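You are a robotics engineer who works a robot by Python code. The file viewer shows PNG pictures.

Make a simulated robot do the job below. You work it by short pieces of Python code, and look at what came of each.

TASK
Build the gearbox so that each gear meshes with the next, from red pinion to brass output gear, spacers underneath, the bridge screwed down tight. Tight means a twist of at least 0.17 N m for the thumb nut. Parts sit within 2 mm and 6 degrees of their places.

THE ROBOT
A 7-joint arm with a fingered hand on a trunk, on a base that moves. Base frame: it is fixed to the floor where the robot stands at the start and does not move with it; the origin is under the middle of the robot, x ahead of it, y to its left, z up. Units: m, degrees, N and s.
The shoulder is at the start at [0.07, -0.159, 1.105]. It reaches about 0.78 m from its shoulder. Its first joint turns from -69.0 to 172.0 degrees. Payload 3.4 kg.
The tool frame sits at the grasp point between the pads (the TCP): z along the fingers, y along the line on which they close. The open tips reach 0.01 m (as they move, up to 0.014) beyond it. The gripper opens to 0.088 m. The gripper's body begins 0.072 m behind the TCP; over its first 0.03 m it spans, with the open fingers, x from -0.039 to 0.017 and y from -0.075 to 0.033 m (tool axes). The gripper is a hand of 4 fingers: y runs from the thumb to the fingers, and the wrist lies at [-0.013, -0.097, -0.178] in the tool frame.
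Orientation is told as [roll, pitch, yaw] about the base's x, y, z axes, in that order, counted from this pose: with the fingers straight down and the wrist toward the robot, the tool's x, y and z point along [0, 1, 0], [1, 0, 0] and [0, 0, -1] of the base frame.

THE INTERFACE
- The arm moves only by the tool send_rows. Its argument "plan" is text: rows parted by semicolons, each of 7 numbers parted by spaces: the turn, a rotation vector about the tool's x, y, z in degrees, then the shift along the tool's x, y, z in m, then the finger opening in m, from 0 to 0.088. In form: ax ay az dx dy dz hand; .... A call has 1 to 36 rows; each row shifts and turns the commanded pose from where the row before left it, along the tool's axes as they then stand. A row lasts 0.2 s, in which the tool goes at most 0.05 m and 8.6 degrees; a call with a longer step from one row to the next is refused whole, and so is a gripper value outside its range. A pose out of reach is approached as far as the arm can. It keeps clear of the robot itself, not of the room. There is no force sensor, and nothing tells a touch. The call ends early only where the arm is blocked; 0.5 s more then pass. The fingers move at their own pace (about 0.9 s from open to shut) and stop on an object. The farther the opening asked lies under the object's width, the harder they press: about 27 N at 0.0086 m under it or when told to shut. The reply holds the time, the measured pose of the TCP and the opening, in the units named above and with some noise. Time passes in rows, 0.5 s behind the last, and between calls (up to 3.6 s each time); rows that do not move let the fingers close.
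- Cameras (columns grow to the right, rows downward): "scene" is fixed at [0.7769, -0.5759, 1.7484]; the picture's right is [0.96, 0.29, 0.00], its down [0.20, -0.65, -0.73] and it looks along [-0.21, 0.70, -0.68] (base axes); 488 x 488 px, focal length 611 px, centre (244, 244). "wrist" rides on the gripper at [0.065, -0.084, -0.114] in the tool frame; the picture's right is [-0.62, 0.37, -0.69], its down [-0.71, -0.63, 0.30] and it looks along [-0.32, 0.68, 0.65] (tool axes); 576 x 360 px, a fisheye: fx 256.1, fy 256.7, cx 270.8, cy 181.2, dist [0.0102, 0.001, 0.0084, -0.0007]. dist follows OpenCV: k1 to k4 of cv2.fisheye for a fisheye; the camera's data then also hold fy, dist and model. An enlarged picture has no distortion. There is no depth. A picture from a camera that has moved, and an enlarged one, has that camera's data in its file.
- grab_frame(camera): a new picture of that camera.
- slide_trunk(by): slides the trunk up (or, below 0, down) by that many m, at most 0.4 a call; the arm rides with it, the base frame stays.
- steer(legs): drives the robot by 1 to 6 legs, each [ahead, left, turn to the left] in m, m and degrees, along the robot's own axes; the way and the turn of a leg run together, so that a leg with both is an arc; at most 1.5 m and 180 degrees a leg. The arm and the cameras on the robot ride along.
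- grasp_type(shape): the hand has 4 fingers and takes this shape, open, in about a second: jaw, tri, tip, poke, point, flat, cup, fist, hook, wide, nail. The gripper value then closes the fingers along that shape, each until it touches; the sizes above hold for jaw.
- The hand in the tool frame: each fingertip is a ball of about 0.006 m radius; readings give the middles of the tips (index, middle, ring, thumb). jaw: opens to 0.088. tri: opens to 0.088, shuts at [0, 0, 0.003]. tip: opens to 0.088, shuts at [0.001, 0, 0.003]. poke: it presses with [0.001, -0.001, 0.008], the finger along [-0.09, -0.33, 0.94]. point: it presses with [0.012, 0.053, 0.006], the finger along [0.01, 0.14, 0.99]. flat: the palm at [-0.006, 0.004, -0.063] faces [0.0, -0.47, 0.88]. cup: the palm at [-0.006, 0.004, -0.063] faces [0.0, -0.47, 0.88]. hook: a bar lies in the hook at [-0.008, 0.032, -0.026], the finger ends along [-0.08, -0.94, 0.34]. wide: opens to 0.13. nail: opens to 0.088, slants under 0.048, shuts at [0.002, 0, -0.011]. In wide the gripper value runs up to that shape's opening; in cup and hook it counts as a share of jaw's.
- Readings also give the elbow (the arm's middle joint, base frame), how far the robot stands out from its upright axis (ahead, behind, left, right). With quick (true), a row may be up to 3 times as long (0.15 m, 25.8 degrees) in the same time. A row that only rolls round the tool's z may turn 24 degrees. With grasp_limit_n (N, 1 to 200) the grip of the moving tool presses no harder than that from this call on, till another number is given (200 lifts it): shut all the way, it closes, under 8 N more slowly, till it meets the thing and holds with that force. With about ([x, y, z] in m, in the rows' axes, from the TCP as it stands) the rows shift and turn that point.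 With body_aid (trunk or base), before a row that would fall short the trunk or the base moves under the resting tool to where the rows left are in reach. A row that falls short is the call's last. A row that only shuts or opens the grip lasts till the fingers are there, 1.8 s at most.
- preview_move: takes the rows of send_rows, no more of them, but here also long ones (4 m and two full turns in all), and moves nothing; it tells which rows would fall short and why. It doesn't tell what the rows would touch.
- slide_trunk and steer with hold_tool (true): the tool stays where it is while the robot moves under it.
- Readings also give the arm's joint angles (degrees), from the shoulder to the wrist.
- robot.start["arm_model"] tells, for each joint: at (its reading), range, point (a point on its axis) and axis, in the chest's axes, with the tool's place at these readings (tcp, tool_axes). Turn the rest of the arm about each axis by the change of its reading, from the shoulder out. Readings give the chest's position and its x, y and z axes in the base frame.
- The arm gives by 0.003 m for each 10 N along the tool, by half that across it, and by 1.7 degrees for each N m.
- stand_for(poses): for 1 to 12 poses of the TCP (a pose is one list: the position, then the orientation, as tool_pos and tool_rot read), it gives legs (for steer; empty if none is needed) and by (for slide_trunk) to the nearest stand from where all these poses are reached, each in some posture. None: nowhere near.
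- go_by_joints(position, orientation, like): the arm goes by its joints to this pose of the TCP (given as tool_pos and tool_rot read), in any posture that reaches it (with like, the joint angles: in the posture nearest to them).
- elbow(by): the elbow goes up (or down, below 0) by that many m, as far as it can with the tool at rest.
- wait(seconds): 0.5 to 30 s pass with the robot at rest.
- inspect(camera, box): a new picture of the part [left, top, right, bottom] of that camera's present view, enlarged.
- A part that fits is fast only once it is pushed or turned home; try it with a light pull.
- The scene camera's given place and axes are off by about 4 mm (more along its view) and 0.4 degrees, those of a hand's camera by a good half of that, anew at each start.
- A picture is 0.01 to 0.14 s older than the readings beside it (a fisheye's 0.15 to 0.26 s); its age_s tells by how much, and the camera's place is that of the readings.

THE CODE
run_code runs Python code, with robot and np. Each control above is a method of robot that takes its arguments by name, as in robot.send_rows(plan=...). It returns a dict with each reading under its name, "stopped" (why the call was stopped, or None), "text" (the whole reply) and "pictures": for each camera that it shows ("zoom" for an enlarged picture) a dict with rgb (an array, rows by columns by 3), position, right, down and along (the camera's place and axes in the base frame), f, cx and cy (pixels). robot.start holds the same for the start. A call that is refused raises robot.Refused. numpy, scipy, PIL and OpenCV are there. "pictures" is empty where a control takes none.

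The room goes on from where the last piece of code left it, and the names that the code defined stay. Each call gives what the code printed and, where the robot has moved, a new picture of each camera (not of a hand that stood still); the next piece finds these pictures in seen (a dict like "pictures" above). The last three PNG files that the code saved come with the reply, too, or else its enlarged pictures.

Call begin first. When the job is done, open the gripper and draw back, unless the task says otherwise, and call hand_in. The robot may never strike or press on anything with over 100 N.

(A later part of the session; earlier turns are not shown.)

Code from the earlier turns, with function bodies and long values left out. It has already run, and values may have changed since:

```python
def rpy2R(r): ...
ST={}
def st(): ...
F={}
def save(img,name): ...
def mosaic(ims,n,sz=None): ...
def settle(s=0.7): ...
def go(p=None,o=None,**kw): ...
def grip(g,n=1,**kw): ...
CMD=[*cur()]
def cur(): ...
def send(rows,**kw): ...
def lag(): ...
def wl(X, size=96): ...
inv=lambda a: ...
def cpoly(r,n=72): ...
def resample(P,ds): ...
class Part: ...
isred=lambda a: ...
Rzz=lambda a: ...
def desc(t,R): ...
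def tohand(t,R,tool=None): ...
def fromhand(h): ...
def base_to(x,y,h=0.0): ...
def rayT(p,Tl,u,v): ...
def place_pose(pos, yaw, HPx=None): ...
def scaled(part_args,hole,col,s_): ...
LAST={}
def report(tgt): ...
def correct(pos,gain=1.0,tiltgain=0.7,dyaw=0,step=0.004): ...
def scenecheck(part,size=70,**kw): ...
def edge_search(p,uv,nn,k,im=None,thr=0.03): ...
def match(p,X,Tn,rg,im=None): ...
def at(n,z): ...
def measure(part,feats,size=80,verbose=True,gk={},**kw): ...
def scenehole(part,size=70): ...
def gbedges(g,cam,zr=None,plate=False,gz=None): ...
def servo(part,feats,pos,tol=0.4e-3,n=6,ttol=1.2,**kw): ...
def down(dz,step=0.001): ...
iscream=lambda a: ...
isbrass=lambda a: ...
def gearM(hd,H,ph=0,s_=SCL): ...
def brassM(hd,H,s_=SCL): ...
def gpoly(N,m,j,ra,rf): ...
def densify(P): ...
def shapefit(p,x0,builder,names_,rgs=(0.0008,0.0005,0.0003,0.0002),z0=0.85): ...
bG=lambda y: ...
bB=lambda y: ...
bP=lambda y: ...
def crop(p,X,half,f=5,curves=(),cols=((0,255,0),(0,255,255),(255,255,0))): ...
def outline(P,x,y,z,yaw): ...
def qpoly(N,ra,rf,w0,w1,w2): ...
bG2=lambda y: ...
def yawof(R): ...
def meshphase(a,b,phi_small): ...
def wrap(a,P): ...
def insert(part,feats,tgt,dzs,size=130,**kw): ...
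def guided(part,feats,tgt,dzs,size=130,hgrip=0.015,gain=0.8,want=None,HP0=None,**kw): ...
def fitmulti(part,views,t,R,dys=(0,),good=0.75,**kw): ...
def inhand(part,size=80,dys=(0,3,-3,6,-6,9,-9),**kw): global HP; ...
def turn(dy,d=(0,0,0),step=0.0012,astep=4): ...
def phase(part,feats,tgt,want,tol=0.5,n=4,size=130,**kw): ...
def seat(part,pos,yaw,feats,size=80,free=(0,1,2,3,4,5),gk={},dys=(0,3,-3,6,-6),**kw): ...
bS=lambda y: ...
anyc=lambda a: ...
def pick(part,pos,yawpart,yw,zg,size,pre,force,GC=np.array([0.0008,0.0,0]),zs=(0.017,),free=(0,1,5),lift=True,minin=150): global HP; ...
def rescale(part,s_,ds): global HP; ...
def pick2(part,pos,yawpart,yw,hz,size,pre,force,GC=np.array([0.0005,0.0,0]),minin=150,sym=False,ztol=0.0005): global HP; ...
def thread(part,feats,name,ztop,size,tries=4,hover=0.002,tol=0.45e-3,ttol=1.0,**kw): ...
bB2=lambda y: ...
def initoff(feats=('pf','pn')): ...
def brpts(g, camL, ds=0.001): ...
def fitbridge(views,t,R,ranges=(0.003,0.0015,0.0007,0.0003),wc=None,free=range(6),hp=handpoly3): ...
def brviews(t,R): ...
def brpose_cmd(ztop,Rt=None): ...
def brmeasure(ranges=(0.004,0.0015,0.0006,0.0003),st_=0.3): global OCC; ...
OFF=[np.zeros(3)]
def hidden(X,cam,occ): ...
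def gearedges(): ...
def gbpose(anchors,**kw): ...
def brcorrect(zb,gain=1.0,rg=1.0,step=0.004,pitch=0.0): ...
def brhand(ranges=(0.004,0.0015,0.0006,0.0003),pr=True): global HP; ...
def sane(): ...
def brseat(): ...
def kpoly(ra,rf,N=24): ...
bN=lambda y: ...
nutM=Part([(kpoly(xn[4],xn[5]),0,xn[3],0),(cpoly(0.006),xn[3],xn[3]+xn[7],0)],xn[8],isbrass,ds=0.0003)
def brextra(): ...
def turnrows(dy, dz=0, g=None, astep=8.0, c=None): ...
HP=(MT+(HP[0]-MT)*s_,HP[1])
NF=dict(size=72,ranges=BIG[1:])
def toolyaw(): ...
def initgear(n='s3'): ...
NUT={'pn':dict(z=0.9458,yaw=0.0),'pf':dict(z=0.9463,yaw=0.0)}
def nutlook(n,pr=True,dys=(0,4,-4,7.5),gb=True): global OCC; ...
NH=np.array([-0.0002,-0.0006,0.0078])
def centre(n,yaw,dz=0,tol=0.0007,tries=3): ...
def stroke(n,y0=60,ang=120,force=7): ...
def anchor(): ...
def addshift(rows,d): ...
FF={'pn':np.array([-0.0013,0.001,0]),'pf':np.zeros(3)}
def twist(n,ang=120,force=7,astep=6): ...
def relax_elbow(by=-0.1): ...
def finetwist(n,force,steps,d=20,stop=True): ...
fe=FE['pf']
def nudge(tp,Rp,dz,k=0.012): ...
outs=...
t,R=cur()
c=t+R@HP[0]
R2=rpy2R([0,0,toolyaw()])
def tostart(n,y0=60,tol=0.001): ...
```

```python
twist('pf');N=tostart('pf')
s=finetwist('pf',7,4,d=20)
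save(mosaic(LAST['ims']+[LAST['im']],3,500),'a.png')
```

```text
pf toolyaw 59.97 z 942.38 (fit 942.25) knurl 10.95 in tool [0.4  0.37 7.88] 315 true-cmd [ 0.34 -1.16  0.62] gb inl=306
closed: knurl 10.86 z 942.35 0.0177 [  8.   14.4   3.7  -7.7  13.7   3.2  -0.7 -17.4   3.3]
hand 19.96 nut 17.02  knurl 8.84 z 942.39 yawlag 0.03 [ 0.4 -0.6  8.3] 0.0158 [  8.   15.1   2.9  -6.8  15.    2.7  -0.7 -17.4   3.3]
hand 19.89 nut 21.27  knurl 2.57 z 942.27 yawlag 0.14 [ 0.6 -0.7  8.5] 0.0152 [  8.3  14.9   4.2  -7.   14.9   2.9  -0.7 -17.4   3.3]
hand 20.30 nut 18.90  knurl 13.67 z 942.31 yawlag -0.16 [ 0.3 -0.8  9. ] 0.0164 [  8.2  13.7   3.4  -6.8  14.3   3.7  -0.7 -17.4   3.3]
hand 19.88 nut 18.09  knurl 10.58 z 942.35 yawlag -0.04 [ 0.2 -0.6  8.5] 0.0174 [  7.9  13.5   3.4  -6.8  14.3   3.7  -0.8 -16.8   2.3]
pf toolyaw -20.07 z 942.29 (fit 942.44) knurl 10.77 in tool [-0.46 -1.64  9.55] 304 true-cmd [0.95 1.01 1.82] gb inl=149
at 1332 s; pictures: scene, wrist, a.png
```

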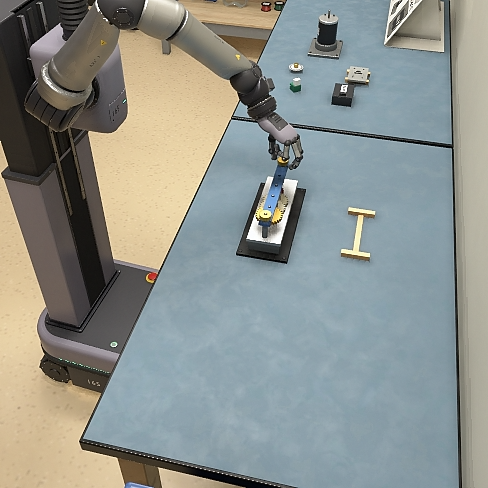

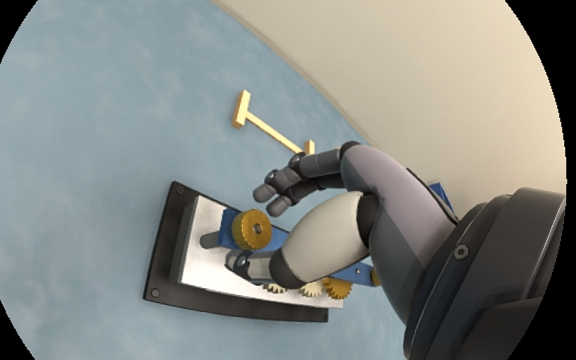

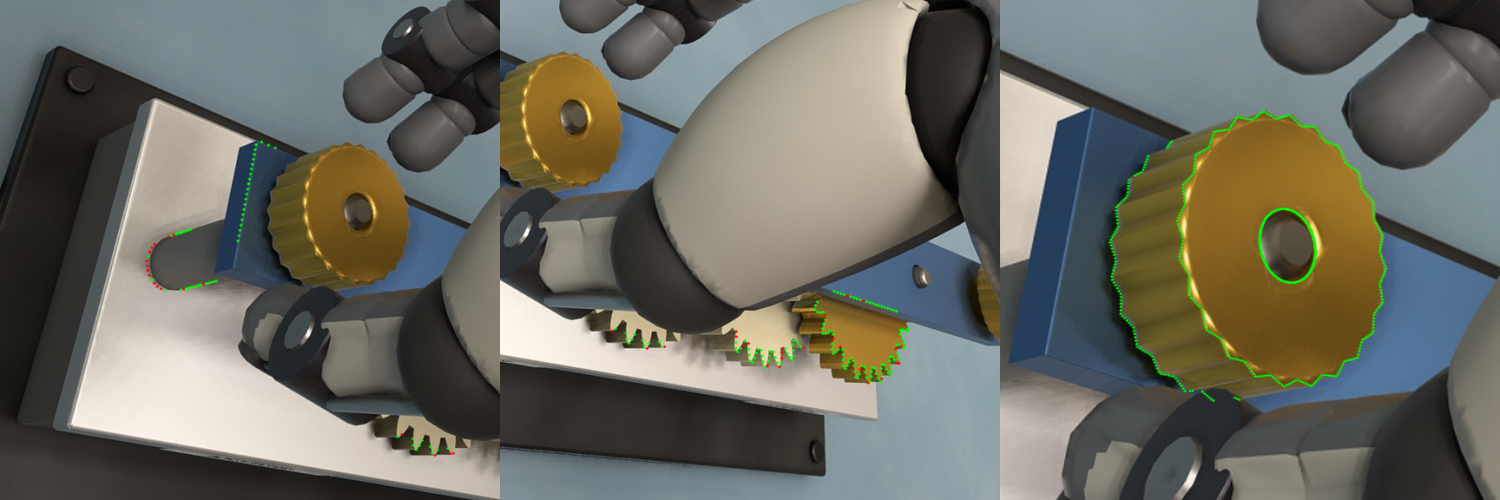

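```python
N=tostart('pf')
s=finetwist('pf',7,6,d=10)
save(mosaic(LAST['ims']+[LAST['im']],3,500),'a.png')
```

```text
pf toolyaw 60.02 z 942.22 (fit 942.16) knurl 10.68 in tool [ 0.22 -0.91  7.8 ] 324 true-cmd [ 0.45  1.18 -0.02] gb inl=315
closed: knurl 10.38 z 942.21 0.0178 [  8.   13.6   3.2  -7.3  13.9   3.2   0.3 -16.8   2.2]
hand 9.99 nut 3.98  knurl 6.41 z 942.21 yawlag 0.00 [-0.4 -0.7  8. ] 0.0148 [  8.   13.6   3.2  -7.3  13.9   3.2  -1.5 -17.4   3.4]
hand 9.82 nut 10.61  knurl 10.79 z 942.25 yawlag 0.18 [-0.4 -0.6  8.1] 0.0155 [  8.   13.6   3.2  -7.3  13.9   3.2  -0.1 -17.    2.9]
hand 9.87 nut 8.15  knurl 2.64 z 942.24 yawlag 0.30 [-0.6 -0.7  8.2] 0.0155 [  8.   13.6   3.2  -7.3  13.9   3.2  -1.7 -16.3   2.7]
hand 10.24 nut 8.80  knurl 8.84 z 942.19 yawlag 0.06 [-0.7 -0.6  8.3] 0.0148 [  8.   13.6   3.2  -7.5  14.3   4.5  -1.2 -15.9   3.5]
hand 10.03 nut 11.54  knurl 12.30 z 942.21 yawlag 0.03 [-0.5 -0.3  8.5] 0.0162 [  7.2  13.7   2.4  -7.5  14.3   4.5  -0.3 -15.4   3.6]
hand 9.84 nut 7.59  knurl 4.71 z 942.32 yawlag 0.19 [-1.  -0.2  8.6] 0.0154 [  6.9  14.    4.   -7.5  14.3   4.5  -0.8 -15.6   2.7]
pf toolyaw 0.07 z 942.29 (fit 942.66) knurl 5.28 in tool [-2.05 -0.23  8.86] 320 true-cmd [-0.88  1.76  1.31] gb inl=330
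at 1350 s; pictures: scene, wrist, a.png
```

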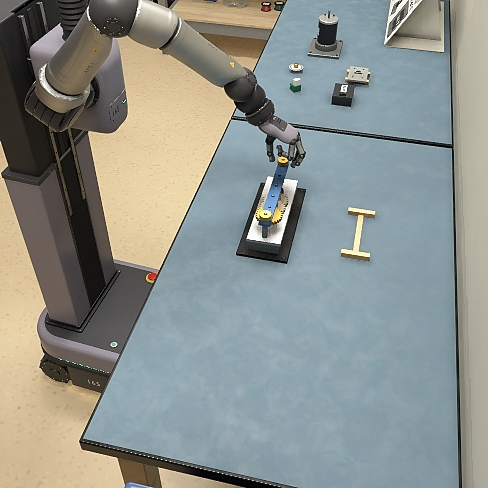

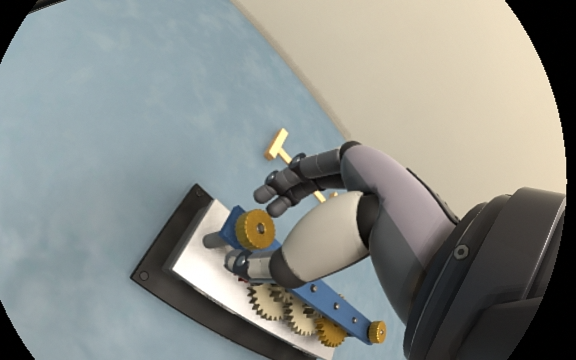

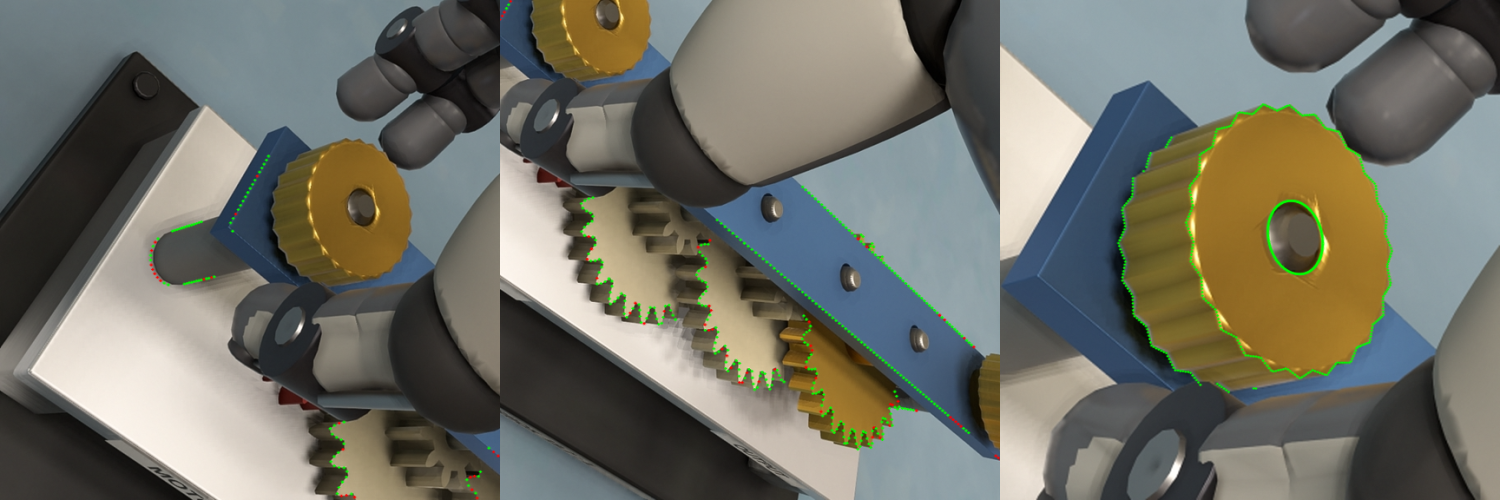

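```python
N=tostart('pf')
s=finetwist('pf',7,6,d=10)
save(mosaic(LAST['ims']+[LAST['im']],3,500),'a.png')
```

```text
pf toolyaw 60.18 z 942.22 (fit 942.13) knurl 5.37 in tool [-1.39 -0.68  7.86] 336 true-cmd [-1.48  0.57  0.22] gb inl=291
pf toolyaw 60.11 z 942.23 (fit 941.94) knurl 5.25 in tool [-0.22 -1.64  8.05] 326 true-cmd [0.9  0.65 0.24] gb inl=322
pf toolyaw 60.17 z 942.17 (fit 942.05) knurl 5.35 in tool [-0.58 -1.08  7.38] 321 true-cmd [-0.3   0.25 -0.58] gb inl=295
closed: knurl 5.06 z 942.21 0.0154 [  7.4  13.8   3.6  -7.9  13.8   3.1  -0.3 -17.    3.3]
hand 10.13 nut 0.40  knurl 4.66 z 942.21 yawlag 0.01 [-0.  -0.6  8.1] 0.0154 [  7.4  13.8   3.6  -8.3  14.    3.7  -1.2 -17.    3.1]
hand 9.74 nut 2.88  knurl 1.77 z 942.27 yawlag 0.26 [ 0.  -0.8  7.8] 0.0156 [  7.3  13.8   4.6  -7.1  13.3   2.1   1.4 -17.    3.1]
hand 9.98 nut 1.04  knurl 0.73 z 942.25 yawlag 0.29 [-1.  -1.1  8.5] 0.0156 [  7.1  12.8   4.5  -7.8  14.2   3.5  -1.7 -16.6   3.5]
hand 10.05 nut 6.51  knurl 9.22 z 942.17 yawlag 0.24 [-1.2 -1.4  8.1] 0.015 [  7.1  12.8   4.5  -7.8  14.2   3.5  -1.7 -16.6   3.5]
hand 9.69 nut 6.80  knurl 2.43 z 942.23 yawlag 0.55 [-1.  -1.3  9. ] 0.0149 [  7.1  12.8   4.5  -7.4  12.9   2.1  -1.7 -16.6   3.5]
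hand 10.22 nut 6.56  knurl 10.86 z 942.26 yawlag 0.33 [-1.4 -1.   9.1] 0.0149 [  7.1  12.8   4.5  -8.6  13.9   2.3  -1.7 -16.6   3.5]
pf toolyaw 0.04 z 942.27 (fit 942.42) knurl 11.23 in tool [-1.04 -1.41  9.71] 308 true-cmd [0.89 0.21 2.59] gb inl=338
at 1370 s; pictures: scene, wrist, a.png
```

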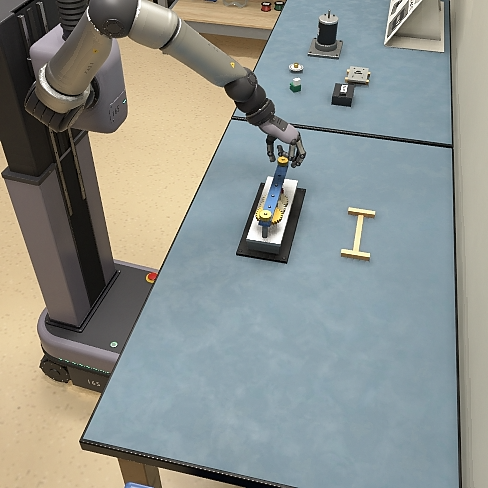

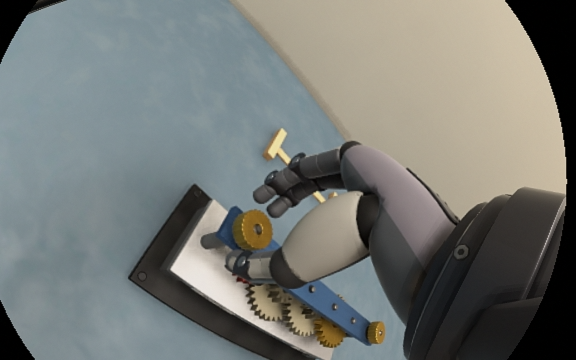

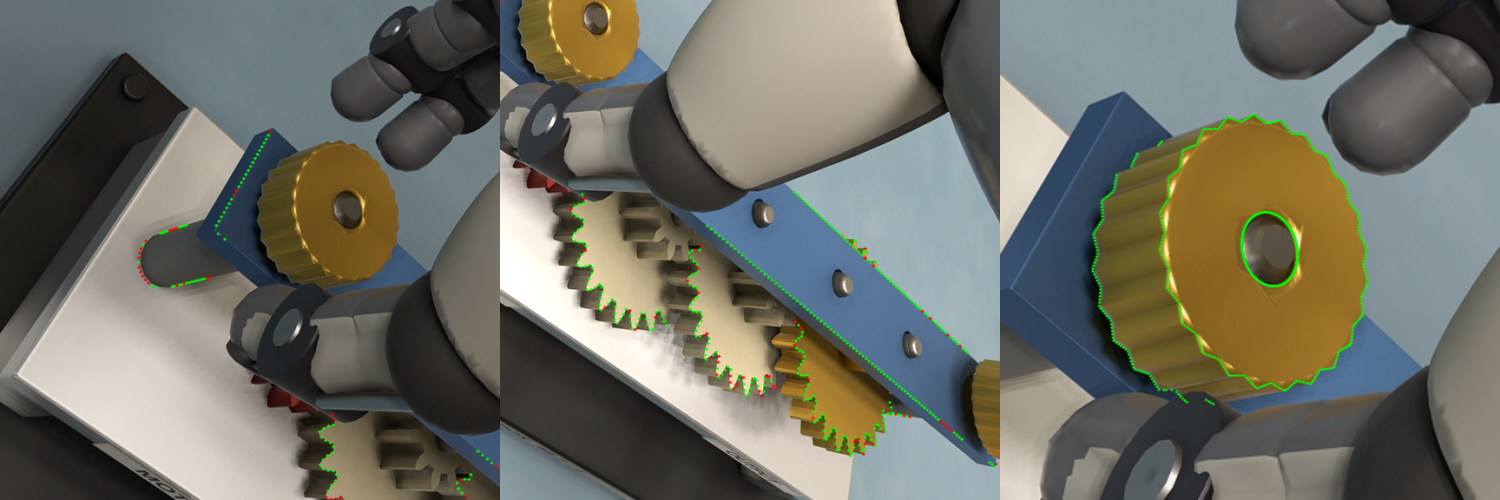

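```python
N=tostart('pf')
s=finetwist('pf',14,7,d=8)
save(mosaic(LAST['ims']+[LAST['im']],3,500),'a.png')
```

```text
pf toolyaw 59.98 z 942.19 (fit 941.84) knurl 11.29 in tool [-0.15 -1.27  8.33] 338 true-cmd [ 0.47 -0.04  1.13] gb inl=314
closed: knurl 10.97 z 942.14 0.014 [  7.9  12.5   4.7  -8.3  13.4   3.   -1.3 -17.    2.7]
hand 7.86 nut -0.12  knurl 11.08 z 942.24 yawlag 0.19 [-0.  -0.9  8.4] 0.0142 [  7.9  12.5   4.7  -7.3  13.9   3.   -2.1 -15.5   2.5]
hand 7.98 nut 0.49  knurl 10.59 z 942.27 yawlag 0.21 [-1.8 -0.8  8.2] 0.0148 [  8.2  11.6   4.2  -7.5  14.5   3.3   1.1 -16.1   2.9]
hand 7.74 nut -0.05  knurl 10.64 z 942.25 yawlag 0.47 [-2.4 -0.9  8.2] 0.0144 [  6.7  12.1   2.2  -7.5  14.5   3.3  -1.4 -15.6   3.1]
hand 7.91 nut 5.00  knurl 5.64 z 942.23 yawlag 0.56 [-2.8 -0.7  8.3] 0.0143 [  7.8  12.2   2.6  -7.5  14.5   3.3  -2.7 -15.6   2.3]
hand 8.29 nut 7.07  knurl 13.57 z 942.20 yawlag 0.27 [-2.8 -0.8  8.4] 0.0134 [  7.8  12.2   2.6  -7.5  14.5   3.3  -1.3 -18.    3. ]
WEAK FIX gb n=62 inl=30 d=[-1.65  1.61  0.08] rot=[ 0.01  0.   -0.15] sd=[0.52 0.41 0.57]
Traceback (most recent call last):
  File "code134", line 2, in <module>
    s=finetwist('pf',14,7,d=8)
  File "code115", line 9, in finetwist
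    N=nutlook(n,pr=False);mv=y0-N['yaw']
  File "code112", line 18, in nutlook
    assert info['inl']>170 and np.linalg.norm(t[:2]-F[n][:2])<0.002,(info,t)
           ^^^^^^^^^^^^^^^^^^^^^^^^^^^^^^^^^^^^^^^^^^^^^^^^^^^^^^^^
AssertionError: ({'n': 22, 'inl': 21, 'med': 0.022861620632767112}, array([0.5409, 0.528 , 0.9425]))
at 1384 s; pictures: scene, wrist, 2866_zoom.png, 2867_zoom.png, 2868_zoom.png
```

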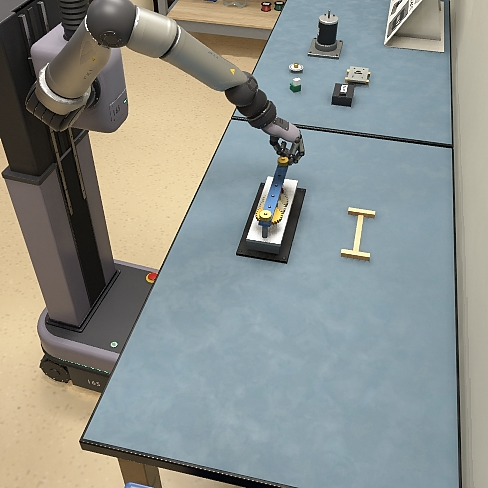

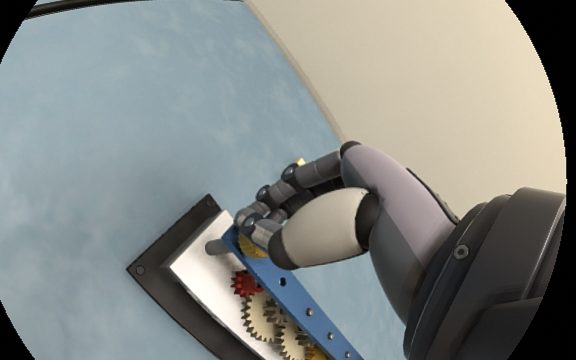

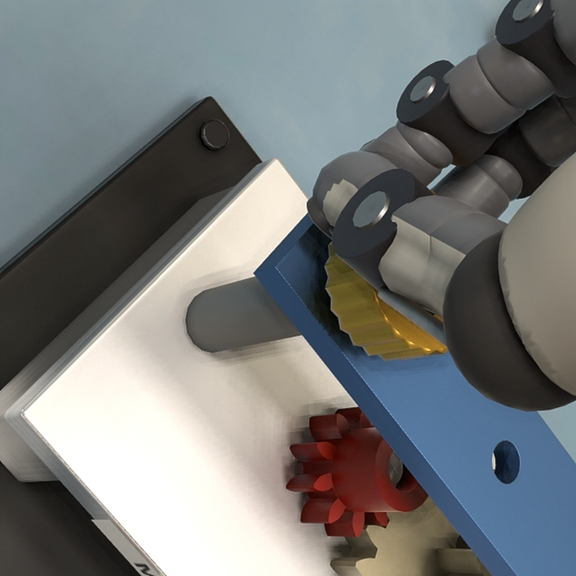

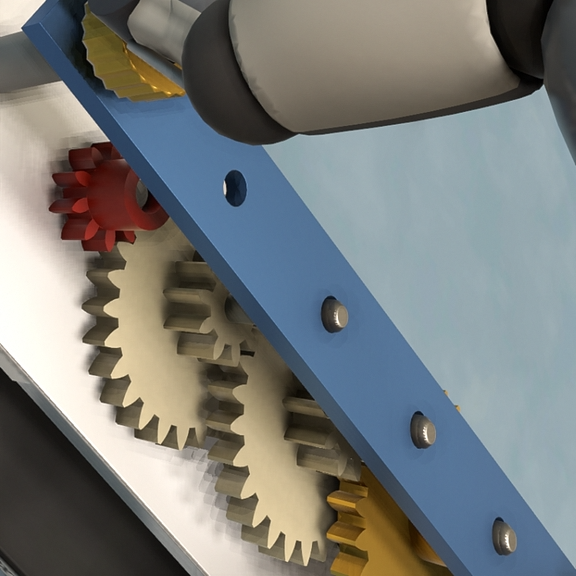

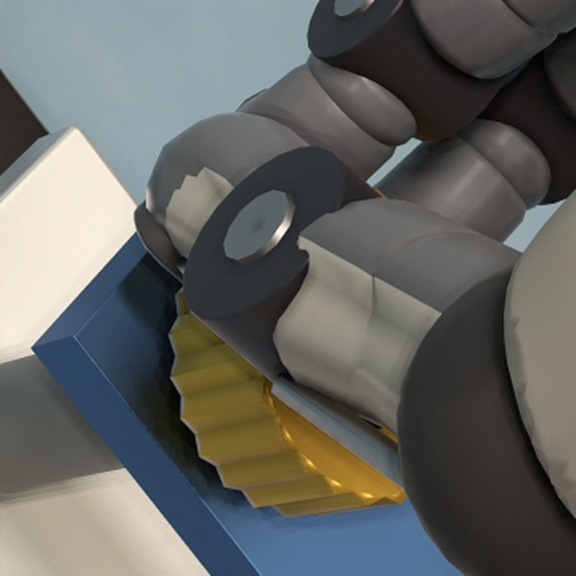

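```python
st();print(ST['fingertips'],lag(),cur()[0],toolyaw())
grip(0.040,4);settle(0.5);st();print(ST['fingertips'],lag())
p=wl(at('pf',0.947),110);save(p['rgb'],'a.png')
```

```text
{'time': 1384.1, 'tool_pos': [0.5453, 0.5333, 0.9495], 'tool_rot': [0.1, 0.0, 12.3], 'finger_gap': 0.0113, 'joint angles': [144.6, 10.3, 27.6, 106.5, -79.3, -21.7, 67.7], 'elbow': [0.2563, 0.3625, 1.3015], 'robot x, y, heading': [0.0131, 0.5591, -0.7], 'chest position': [0.0118, 0.5619, 1.0904]}
[[0.0062, 0.0065, 0.0019], [-0.0075, 0.0118, 0.0027], [-0.0214, -0.003, -0.0553], [0.0105, -0.0019, -0.0012]] (array([ 2. ,  5.3, -0.9]), array([0.1, 0. , 0.3])) [0.5433 0.528  0.9504] 12.00000034191595
{'time': 1386.8, 'tool_pos': [0.5429, 0.5299, 0.9508], 'tool_rot': [0.0, 0.0, 12.3], 'finger_gap': 0.0398, 'joint angles': [144.7, 10.5, 27.5, 106.7, -79.3, -21.9, 67.4], 'elbow': [0.2562, 0.3576, 1.3013], 'robot x, y, heading': [0.0131, 0.559, -0.7], 'chest position': [0.0103, 0.5596, 1.0903]}
[[0.008, 0.026, 0.0039], [-0.0072, 0.0258, 0.0029], [-0.0212, -0.0063, -0.0457], [-0.0002, -0.0263, 0.0023]] (array([-0.4,  1.9,  0.4]), array([-0. ,  0. ,  0.3]))
at 1387 s; pictures: scene, wrist, a.png
```

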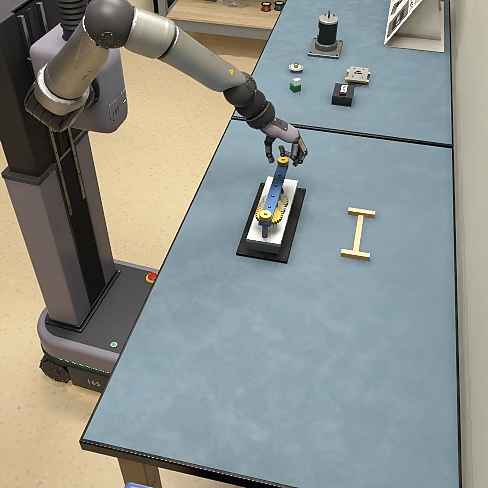

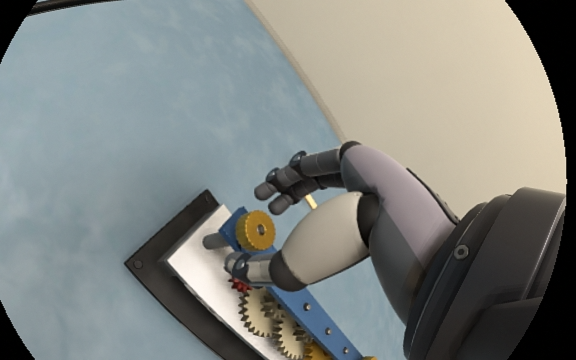

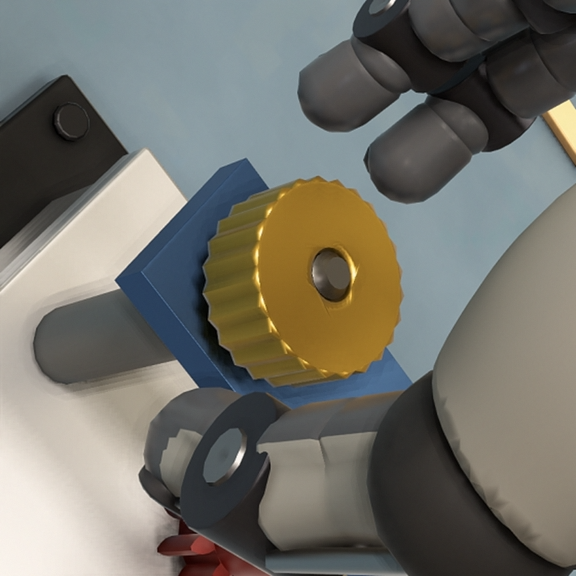

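```python
OFF[0]=np.array([-0.0004,0.0019,0.0004]);NUT['pf']['yaw']=13.57-5
N=nutlook('pf');anchor()
grip(0.036,2)
t,R=cur();go(t+R@(N['h']-NH)*0.8,R=R,step=0.002)
N=tostart('pf');print(ST['joint angles'],ST['elbow'])
def firm(n,force,steps=4,d=6,xlim=-0.002):
    N=NUT[n];k0=N['yaw'];grip(0.0,4,grasp_limit_n=force)
    try:
        N=nutlook(n,pr=False);print('closed: knurl %.2f z %.2f'%(N['yaw']%15,N['z']*1000),'yawlag %.2f'%(N['tyaw']-toolyaw()),(N['h']*1000).round(1),ST['finger_gap'])
        for i in range(steps):
            y0=N['yaw'];t0=N['tyaw'];t,R=cur();send(turnrows(-d,0,c=t+R@NH,astep=3));N['yaw']=y0-d/2
            N=nutlook(n,pr=False)
            print('hand %.2f nut %.2f  knurl %.2f z %.2f'%(t0-N['tyaw'],y0-N['yaw'],N['yaw']%15,N['z']*1000),'yawlag %.2f'%(N['tyaw']-toolyaw()),(N['h']*1000).round(1),'defl',((cur()[1].T@(LAST['T'][0]-CMD[0]))*1000).round(1),ST['finger_gap'],(np.array(ST['fingertips'])[[0,1,3]].ravel()*1000).round(0))
            if N['h'][0]<xlim or N['h'][2]>0.0098: break
    finally: grip(0.036,3)
    N=nutlook(n);print('== nut turned %.2f'%(k0-N['yaw']),'yawlag open %.2f'%(N['tyaw']-toolyaw()));return k0-N['yaw']
NH0=NH.copy();NH=NH0+[0.001,0,0]
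N=tostart('pf',tol=0.0007);firm('pf',20)
save(mosaic(LAST['ims']+[LAST['im']],3,500),'a.png')
```

```text
pf toolyaw 12.22 z 942.20 (fit 942.34) knurl 10.37 in tool [-2.59 -0.88  8.74] 336 true-cmd [-0.61  1.84  0.54] gb inl=306
pf toolyaw 60.01 z 942.23 (fit 942.07) knurl 10.33 in tool [-0.31  0.13  7.07] 343 true-cmd [-0.39 -1.07 -0.88] gb inl=301
[119.0, 37.1, 57.3, 94.5, -55.4, -39.5, -20.2] [0.2884, 0.2501, 1.1885]
pf toolyaw 60.03 z 942.15 (fit 941.91) knurl 10.40 in tool [-0.44  0.02  7.1 ] 318 true-cmd [-0.06  0.16 -0.06] gb inl=295
pf toolyaw 60.00 z 942.22 (fit 941.95) knurl 10.35 in tool [ 0.04 -0.16  7.44] 306 true-cmd [-0.33 -0.03 -0.01] gb inl=308
pf toolyaw 60.00 z 942.17 (fit 941.92) knurl 10.38 in tool [ 0.62 -0.36  7.78] 326 true-cmd [ 0.07 -0.12  0.08] gb inl=319
closed: knurl 10.32 z 942.14 yawlag -0.06 [1.5 0.4 7.7] 0.0154
hand 5.93 nut 0.14  knurl 10.18 z 942.20 yawlag 0.01 [2.1 0.1 7.6] defl [-1.5 -0.4  0.2] 0.0148 [  9.  16.   3.  -7.  12.   2.  -2. -15.   2.]
hand 5.65 nut 0.20  knurl 9.98 z 942.20 yawlag 0.36 [1.7 0.1 7.8] defl [-1.  -0.3 -0.1] 0.0148 [  8.  14.   3.  -8.  13.   2.  -2. -15.   1.]
hand 5.95 nut 4.08  knurl 5.90 z 942.21 yawlag 0.41 [ 1.9 -0.1  7.8] defl [-1.2 -0.2 -0. ] 0.0147 [  7.  14.   4.  -8.  13.   2.  -2. -15.   1.]
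hand 6.15 nut 8.45  knurl 12.45 z 942.18 yawlag 0.26 [ 2.2 -0.1  7.8] defl [-1.5 -0.2  0. ] 0.0148 [  8.  15.   3.  -8.  13.   2.   0. -16.   2.]
pf toolyaw 36.01 z 942.19 (fit 941.92) knurl 13.40 in tool [ 0.6  -1.27  8.06] 336 true-cmd [0.73 0.66 0.3 ] gb inl=302
== nut turned 11.98 yawlag open 0.01
at 1404 s; pictures: scene, wrist, a.png
```

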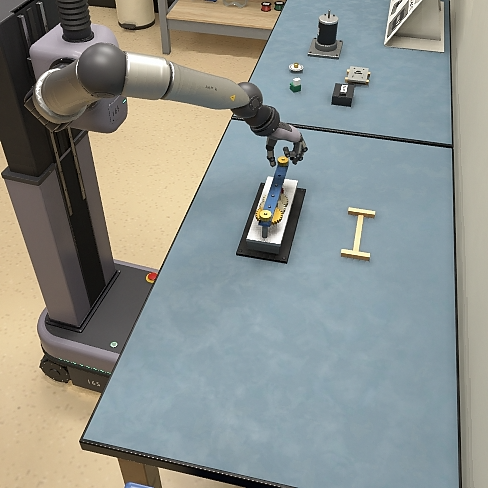

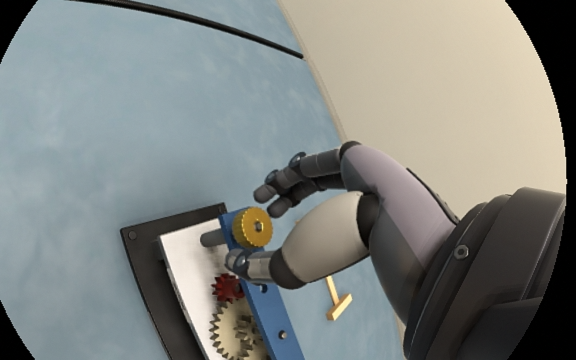

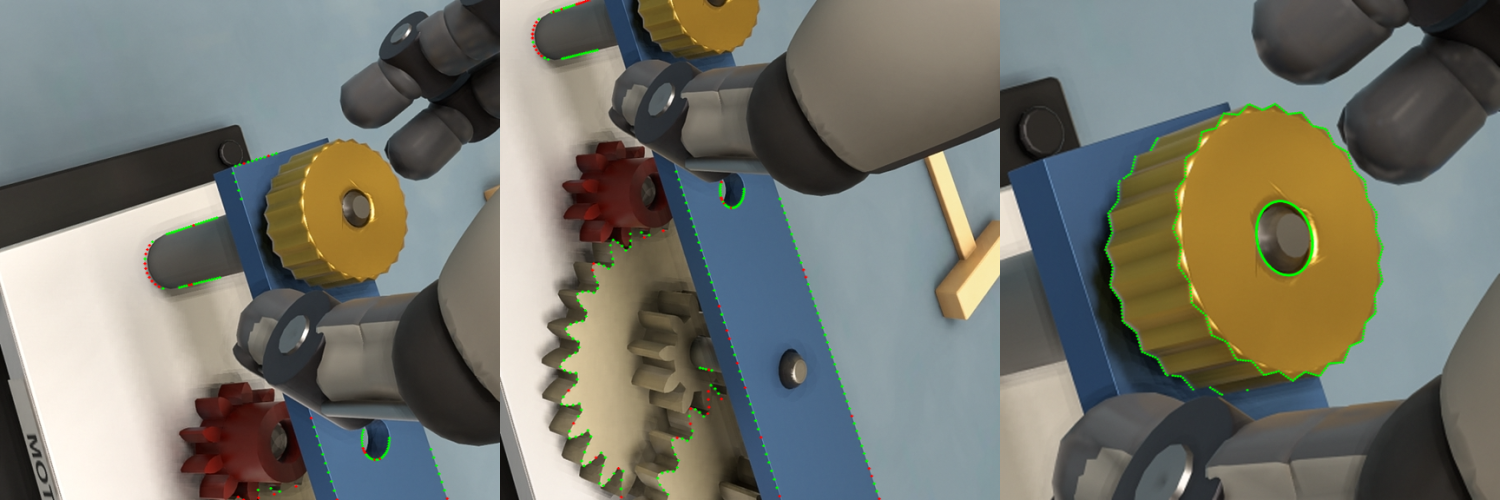

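```python
def firm(n,force,steps=4,d=6,xlim=(-0.002,0.0028),pr=True):
    N=NUT[n];k0=N['yaw'];grip(0.0,4,grasp_limit_n=force);lags=[]
    try:
        N=nutlook(n,pr=False);print('closed: knurl %.2f z %.2f'%(N['yaw']%15,N['z']*1000),'yawlag %.2f'%(N['tyaw']-toolyaw()),(N['h']*1000).round(1),ST['finger_gap'])
        for i in range(steps):
            y0=N['yaw'];t0=N['tyaw'];t,R=cur();send(turnrows(-d,0,c=t+R@NH,astep=3));N['yaw']=y0-d/2
            N=nutlook(n,pr=False);lags.append(N['tyaw']-toolyaw())
            print('hand %.2f nut %.2f  knurl %.2f z %.2f'%(t0-N['tyaw'],y0-N['yaw'],N['yaw']%15,N['z']*1000),'yawlag %.2f'%lags[-1],'/ %.1f'%(ST['tool_rot'][2]-toolyaw()),(N['h']*1000).round(1),'defl',((cur()[1].T@(LAST['T'][0]-CMD[0]))*1000).round(1),ST['finger_gap'],(np.array(ST['fingertips'])[[0,1,3]].ravel()*1000).round(0))
            if not xlim[0]<N['h'][0]<xlim[1] or N['h'][2]>0.0098: break
    finally: grip(0.036,3)
    N=nutlook(n,pr=False);print('== nut turned %.2f'%(k0-N['yaw']),'yawlag open %.2f'%(N['tyaw']-toolyaw()));return k0-N['yaw']
NH=NH0+[0.0005,0,0]
for k in range(2):
    N=tostart('pf',tol=0.0006);m=firm('pf',20,steps=6)
save(mosaic(LAST['ims']+[LAST['im']],3,500),'a.png')
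```

```text
pf toolyaw 60.14 z 942.16 (fit 941.89) knurl 13.35 in tool [ 0.67 -0.42  8.1 ] 333 true-cmd [0.19 0.16 0.31] gb inl=306
closed: knurl 13.48 z 942.13 yawlag 0.10 [ 0.2 -0.1  7.9] 0.0147
hand 5.88 nut 0.30  knurl 13.18 z 942.17 yawlag 0.22 / 0.2 [-0.2 -0.5  8.1] defl [ 0.8  0.1 -0. ] 0.0143 [  7.  14.   2.  -8.  13.   4.  -0. -15.   2.]
hand 5.92 nut 0.55  knurl 12.63 z 942.19 yawlag 0.30 / 0.2 [-0.6 -0.5  8.2] defl [ 1.3 -0.  -0.2] 0.0147 [  6.  14.   2.  -8.  13.   4.  -1. -15.   2.]
hand 5.91 nut -0.01  knurl 12.63 z 942.22 yawlag 0.39 / 0.4 [ 1.9 -0.7  7.8] defl [-1.2  0.2  0.2] 0.0147 [  6.  14.   2.  -6.  12.   2.  -2. -14.   2.]
hand 5.93 nut 0.30  knurl 12.34 z 942.25 yawlag 0.46 / 0.4 [ 1.8 -0.9  7.8] defl [-1.1  0.3  0.3] 0.0145 [  6.  14.   2.  -6.  12.   2.  -2. -14.   2.]
hand 5.98 nut 4.14  knurl 8.20 z 942.23 yawlag 0.47 / 0.4 [ 2.  -0.7  7.9] defl [-1.3  0.2  0.1] 0.0141 [  6.  14.   2.  -9.  10.   2.  -1. -15.   2.]
hand 5.94 nut 7.58  knurl 0.61 z 942.20 yawlag 0.54 / 0.6 [ 2.5 -0.5  7.8] defl [-1.8 -0.1  0.2] 0.0145 [  8.  15.   3.  -9.  10.   2.   0. -15.   2.]
== nut turned 11.87 yawlag open 0.17
pf toolyaw 60.11 z 942.14 (fit 941.82) knurl 1.52 in tool [ 0.62 -0.88  7.56] 341 true-cmd [ 0.2   0.42 -0.56] gb inl=311
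closed: knurl 1.58 z 942.17 yawlag 0.01 [ 0.9 -0.5  7.8] 0.0173
hand 5.95 nut 0.20  knurl 1.38 z 942.18 yawlag 0.06 / 0.1 [ 1.4 -0.6  7.6] defl [-0.8 -0.3 -0.1] 0.0147 [  9.  14.   3.  -8.  12.   2.  -1. -16.   3.]
hand 5.54 nut 0.29  knurl 1.09 z 942.20 yawlag 0.52 / 0.3 [ 1.2 -0.5  7.9] defl [-0.7 -0.4 -0.4] 0.0137 [  8.  12.   3.  -7.  12.   2.   1. -16.   2.]
hand 6.07 nut 0.35  knurl 0.73 z 942.22 yawlag 0.45 / 0.4 [-0.2 -0.7  8.2] defl [ 0.7 -0.2 -0.7] 0.0134 [  8.  12.   3.  -7.  13.   2.  -1. -16.   2.]
hand 6.04 nut 0.36  knurl 0.37 z 942.21 yawlag 0.40 / 0.4 [-1.2 -0.7  8. ] defl [ 1.7 -0.2 -0.5] 0.0147 [  7.  13.   3.  -7.  14.   3.  -1. -16.   2.]
hand 5.86 nut 4.92  knurl 10.46 z 942.21 yawlag 0.54 / 0.4 [-1.2 -0.6  8.3] defl [ 1.7 -0.4 -0.8] 0.0143 [  8.  14.   4.  -8.  13.   2.  -1. -16.   2.]
WEAK FIX gb n=44 inl=23 d=[0.18 0.98 0.31] rot=[ 0.01 -0.01  0.02] sd=[0.34 0.22 0.41]
Traceback (most recent call last):
  File "code137", line 14, in <module>
    N=tostart('pf',tol=0.0006);m=firm('pf',20,steps=6)
                                 ~~~~^^^^^^^^^^^^^^^^^
  File "code137", line 7, in firm
    N=nutlook(n,pr=False);lags.append(N['tyaw']-toolyaw())
  File "code112", line 18, in nutlook
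    assert info['inl']>170 and np.linalg.norm(t[:2]-F[n][:2])<0.002,(info,t)
           ^^^^^^^^^^^^^^^^^^^^^^^^^^^^^^^^^^^^^^^^^^^^^^^^^^^^^^^^
AssertionError: ({'n': 22, 'inl': 19, 'med': 0.027187563106613046}, array([0.5414, 0.5275, 0.942 ]))
at 1434 s; pictures: scene, wrist, 3012_zoom.png, 3013_zoom.png, 3014_zoom.png
```

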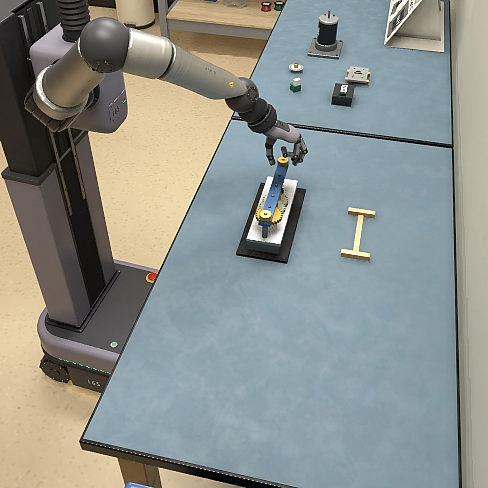

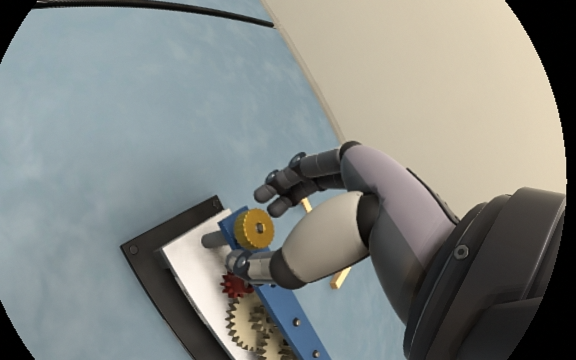

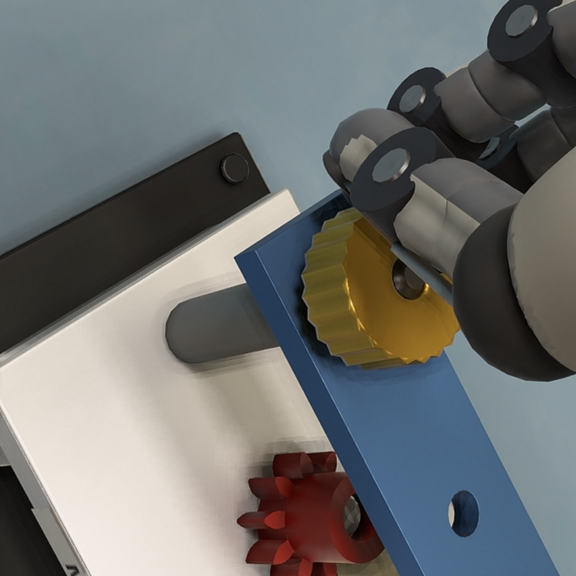

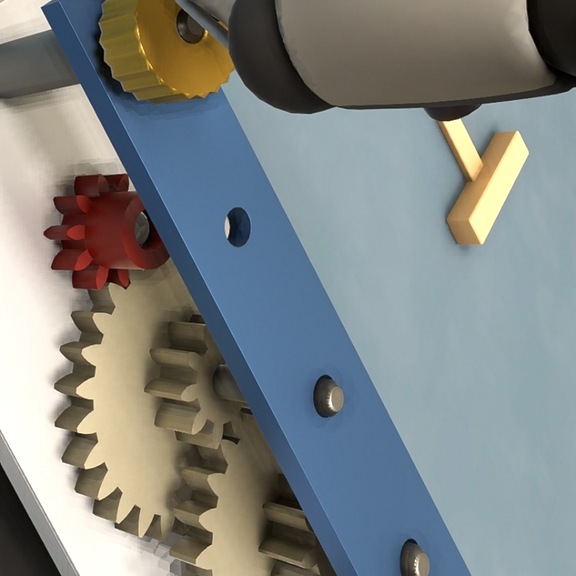

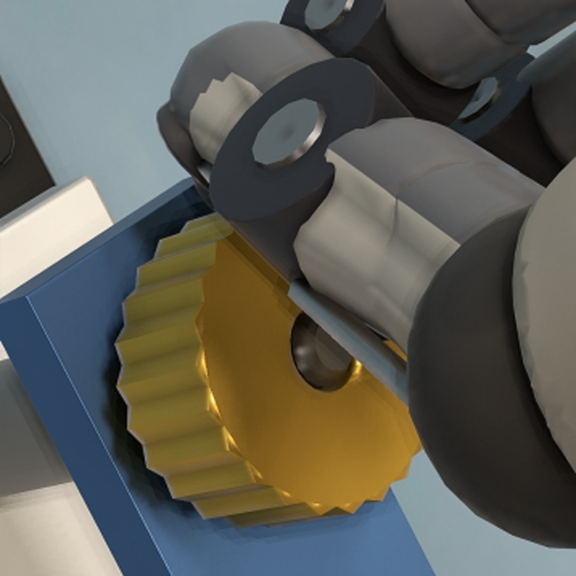

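```python
settle(0.5);print(lag());NUT['pf']['yaw']=10.46-3
OFF[0]=lag()[0]/1000*0.7
N=nutlook('pf');anchor();im1=LAST['im']
down(-0.02,0.004);down(-0.025,0.008);settle(0.5)
go(None,[0,0,45],astep=6)
t,R=cur();go([F['pn'][0],F['pn'][1],t[2]],[0,0,50],step=0.02);settle(0.5);st()
save(im1,'a.png')
```

```text
(array([ 0.9, -0.2,  0.3]), array([ 0.1, -0.1,  0.3]))
pf toolyaw 24.19 z 942.20 (fit 942.31) knurl 10.60 in tool [-0.86 -1.39  7.96] 325 true-cmd [-0.14  1.34  0.46] gb inl=280
{'time': 1442.6, 'tool_pos': [0.5548, 0.334, 0.9951], 'tool_rot': [-0.3, 0.0, 49.8], 'finger_gap': 0.0358, 'joint angles': [126.3, 58.0, 54.3, 86.6, -51.5, -55.5, -35.3], 'elbow': [0.2193, 0.1716, 1.1814], 'robot x, y, heading': [0.013, 0.559, -0.7], 'chest position': [0.0116, 0.5582, 1.0919]}
at 1443 s; pictures: scene, wrist, a.png
```

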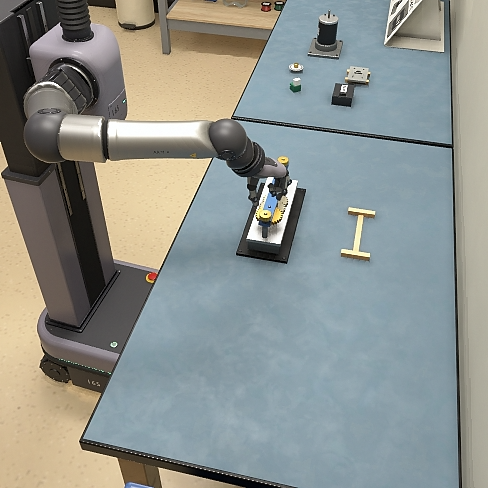

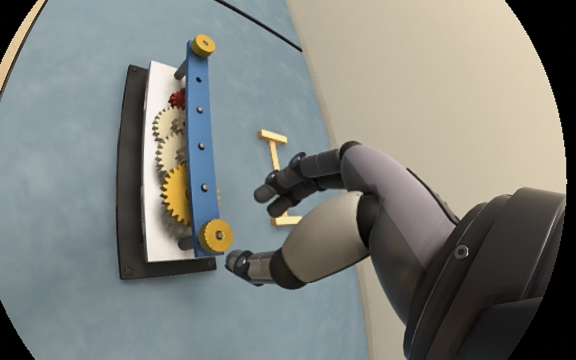

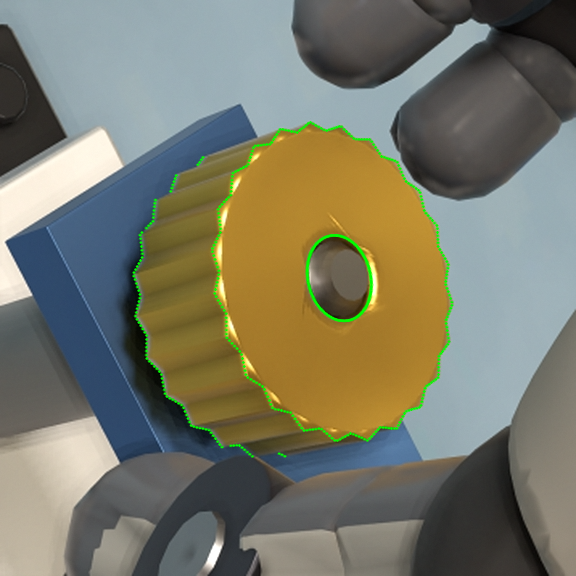

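```python
R=rpy2R([0,0,60]);go(at('pn',0.9422+0.022)-R@NH,R=R,step=0.008);settle(0.5)
OFF[0]=np.zeros(3);initgear('s3')
N=nutlook('pn');anchor()
t,R=cur();go(t+R@(N['h']-NH-[0,0,0.008]),R=R,step=0.004);N=nutlook('pn');anchor()
t,R=cur();go(t+R@(N['h']-NH),R=R,step=0.003)
NH=NH0+[0.001,0,0]
N=tostart('pn',tol=0.0007);m=firm('pn',16,steps=6,xlim=(-0.0009,0.003))
save(mosaic(LAST['ims']+[LAST['im']],3,500),'a.png')
```

```text
init {'n': 333, 'inl': 305, 'med': 0.019808837669008147} [ 0.9142 -0.8276  0.7305]
pn toolyaw 59.66 z 942.38 (fit 942.23) knurl 12.50 in tool [ 1.26  0.09 31.05] 354 true-cmd [ 0.44 -1.    1.43] gb inl=431
pn toolyaw 59.63 z 942.35 (fit 942.41) knurl 12.42 in tool [-0.04  0.59 14.49] 330 true-cmd [-0.86 -0.9  -1.35] gb inl=382
pn toolyaw 59.62 z 942.40 (fit 942.42) knurl 12.44 in tool [ 0.91 -1.52  7.7 ] 331 true-cmd [ 1.    0.46 -0.06] gb inl=388
pn toolyaw 59.64 z 942.37 (fit 942.37) knurl 12.50 in tool [ 0.57 -0.88  7.93] 313 true-cmd [-0.28  0.07  0.15] gb inl=382
closed: knurl 12.46 z 942.35 yawlag -0.35 [ 1.  -0.6  7.4] 0.0165
hand 5.70 nut 0.11  knurl 12.35 z 942.36 yawlag -0.05 / 0.2 [ 0.3 -0.8  7.4] defl [ 0.2 -0.   0.6] 0.0155 [  7.  15.   3.  -8.  12.   2.  -2. -16.   2.]
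hand 5.68 nut 0.59  knurl 11.76 z 942.34 yawlag 0.26 / 0.4 [ 0.8 -0.9  7.6] defl [-0.3  0.1  0.4] 0.0153 [  7.  15.   3.  -8.  12.   2.  -2. -16.   2.]
hand 5.91 nut 3.30  knurl 8.46 z 942.35 yawlag 0.36 / 0.5 [ 1.  -0.8  7.6] defl [-0.5  0.1  0.3] 0.0151 [  8.  14.   2.  -8.  12.   2.  -2. -16.   2.]
hand 5.95 nut 5.53  knurl 2.94 z 942.33 yawlag 0.40 / 0.6 [ 1.5 -1.   7.5] defl [-1.1  0.3  0.5] 0.015 [  8.  13.   2.  -8.  11.   3.  -2. -16.   2.]
hand 6.13 nut 4.10  knurl 13.84 z 942.25 yawlag 0.27 / 0.4 [-0.4 -1.   7.9] defl [0.9 0.3 0.2] 0.0148 [  6.  14.   3.  -8.  12.   2.   3. -16.   3.]
hand 5.93 nut -0.12  knurl 13.96 z 942.23 yawlag 0.35 / 0.4 [-1.1 -0.9  7.9] defl [1.6 0.2 0.2] 0.0143 [  8.  13.   3.  -8.  13.   4.   0. -16.   2.]
== nut turned 12.88 yawlag open 0.16
at 1462 s; pictures: scene, wrist, a.png
```

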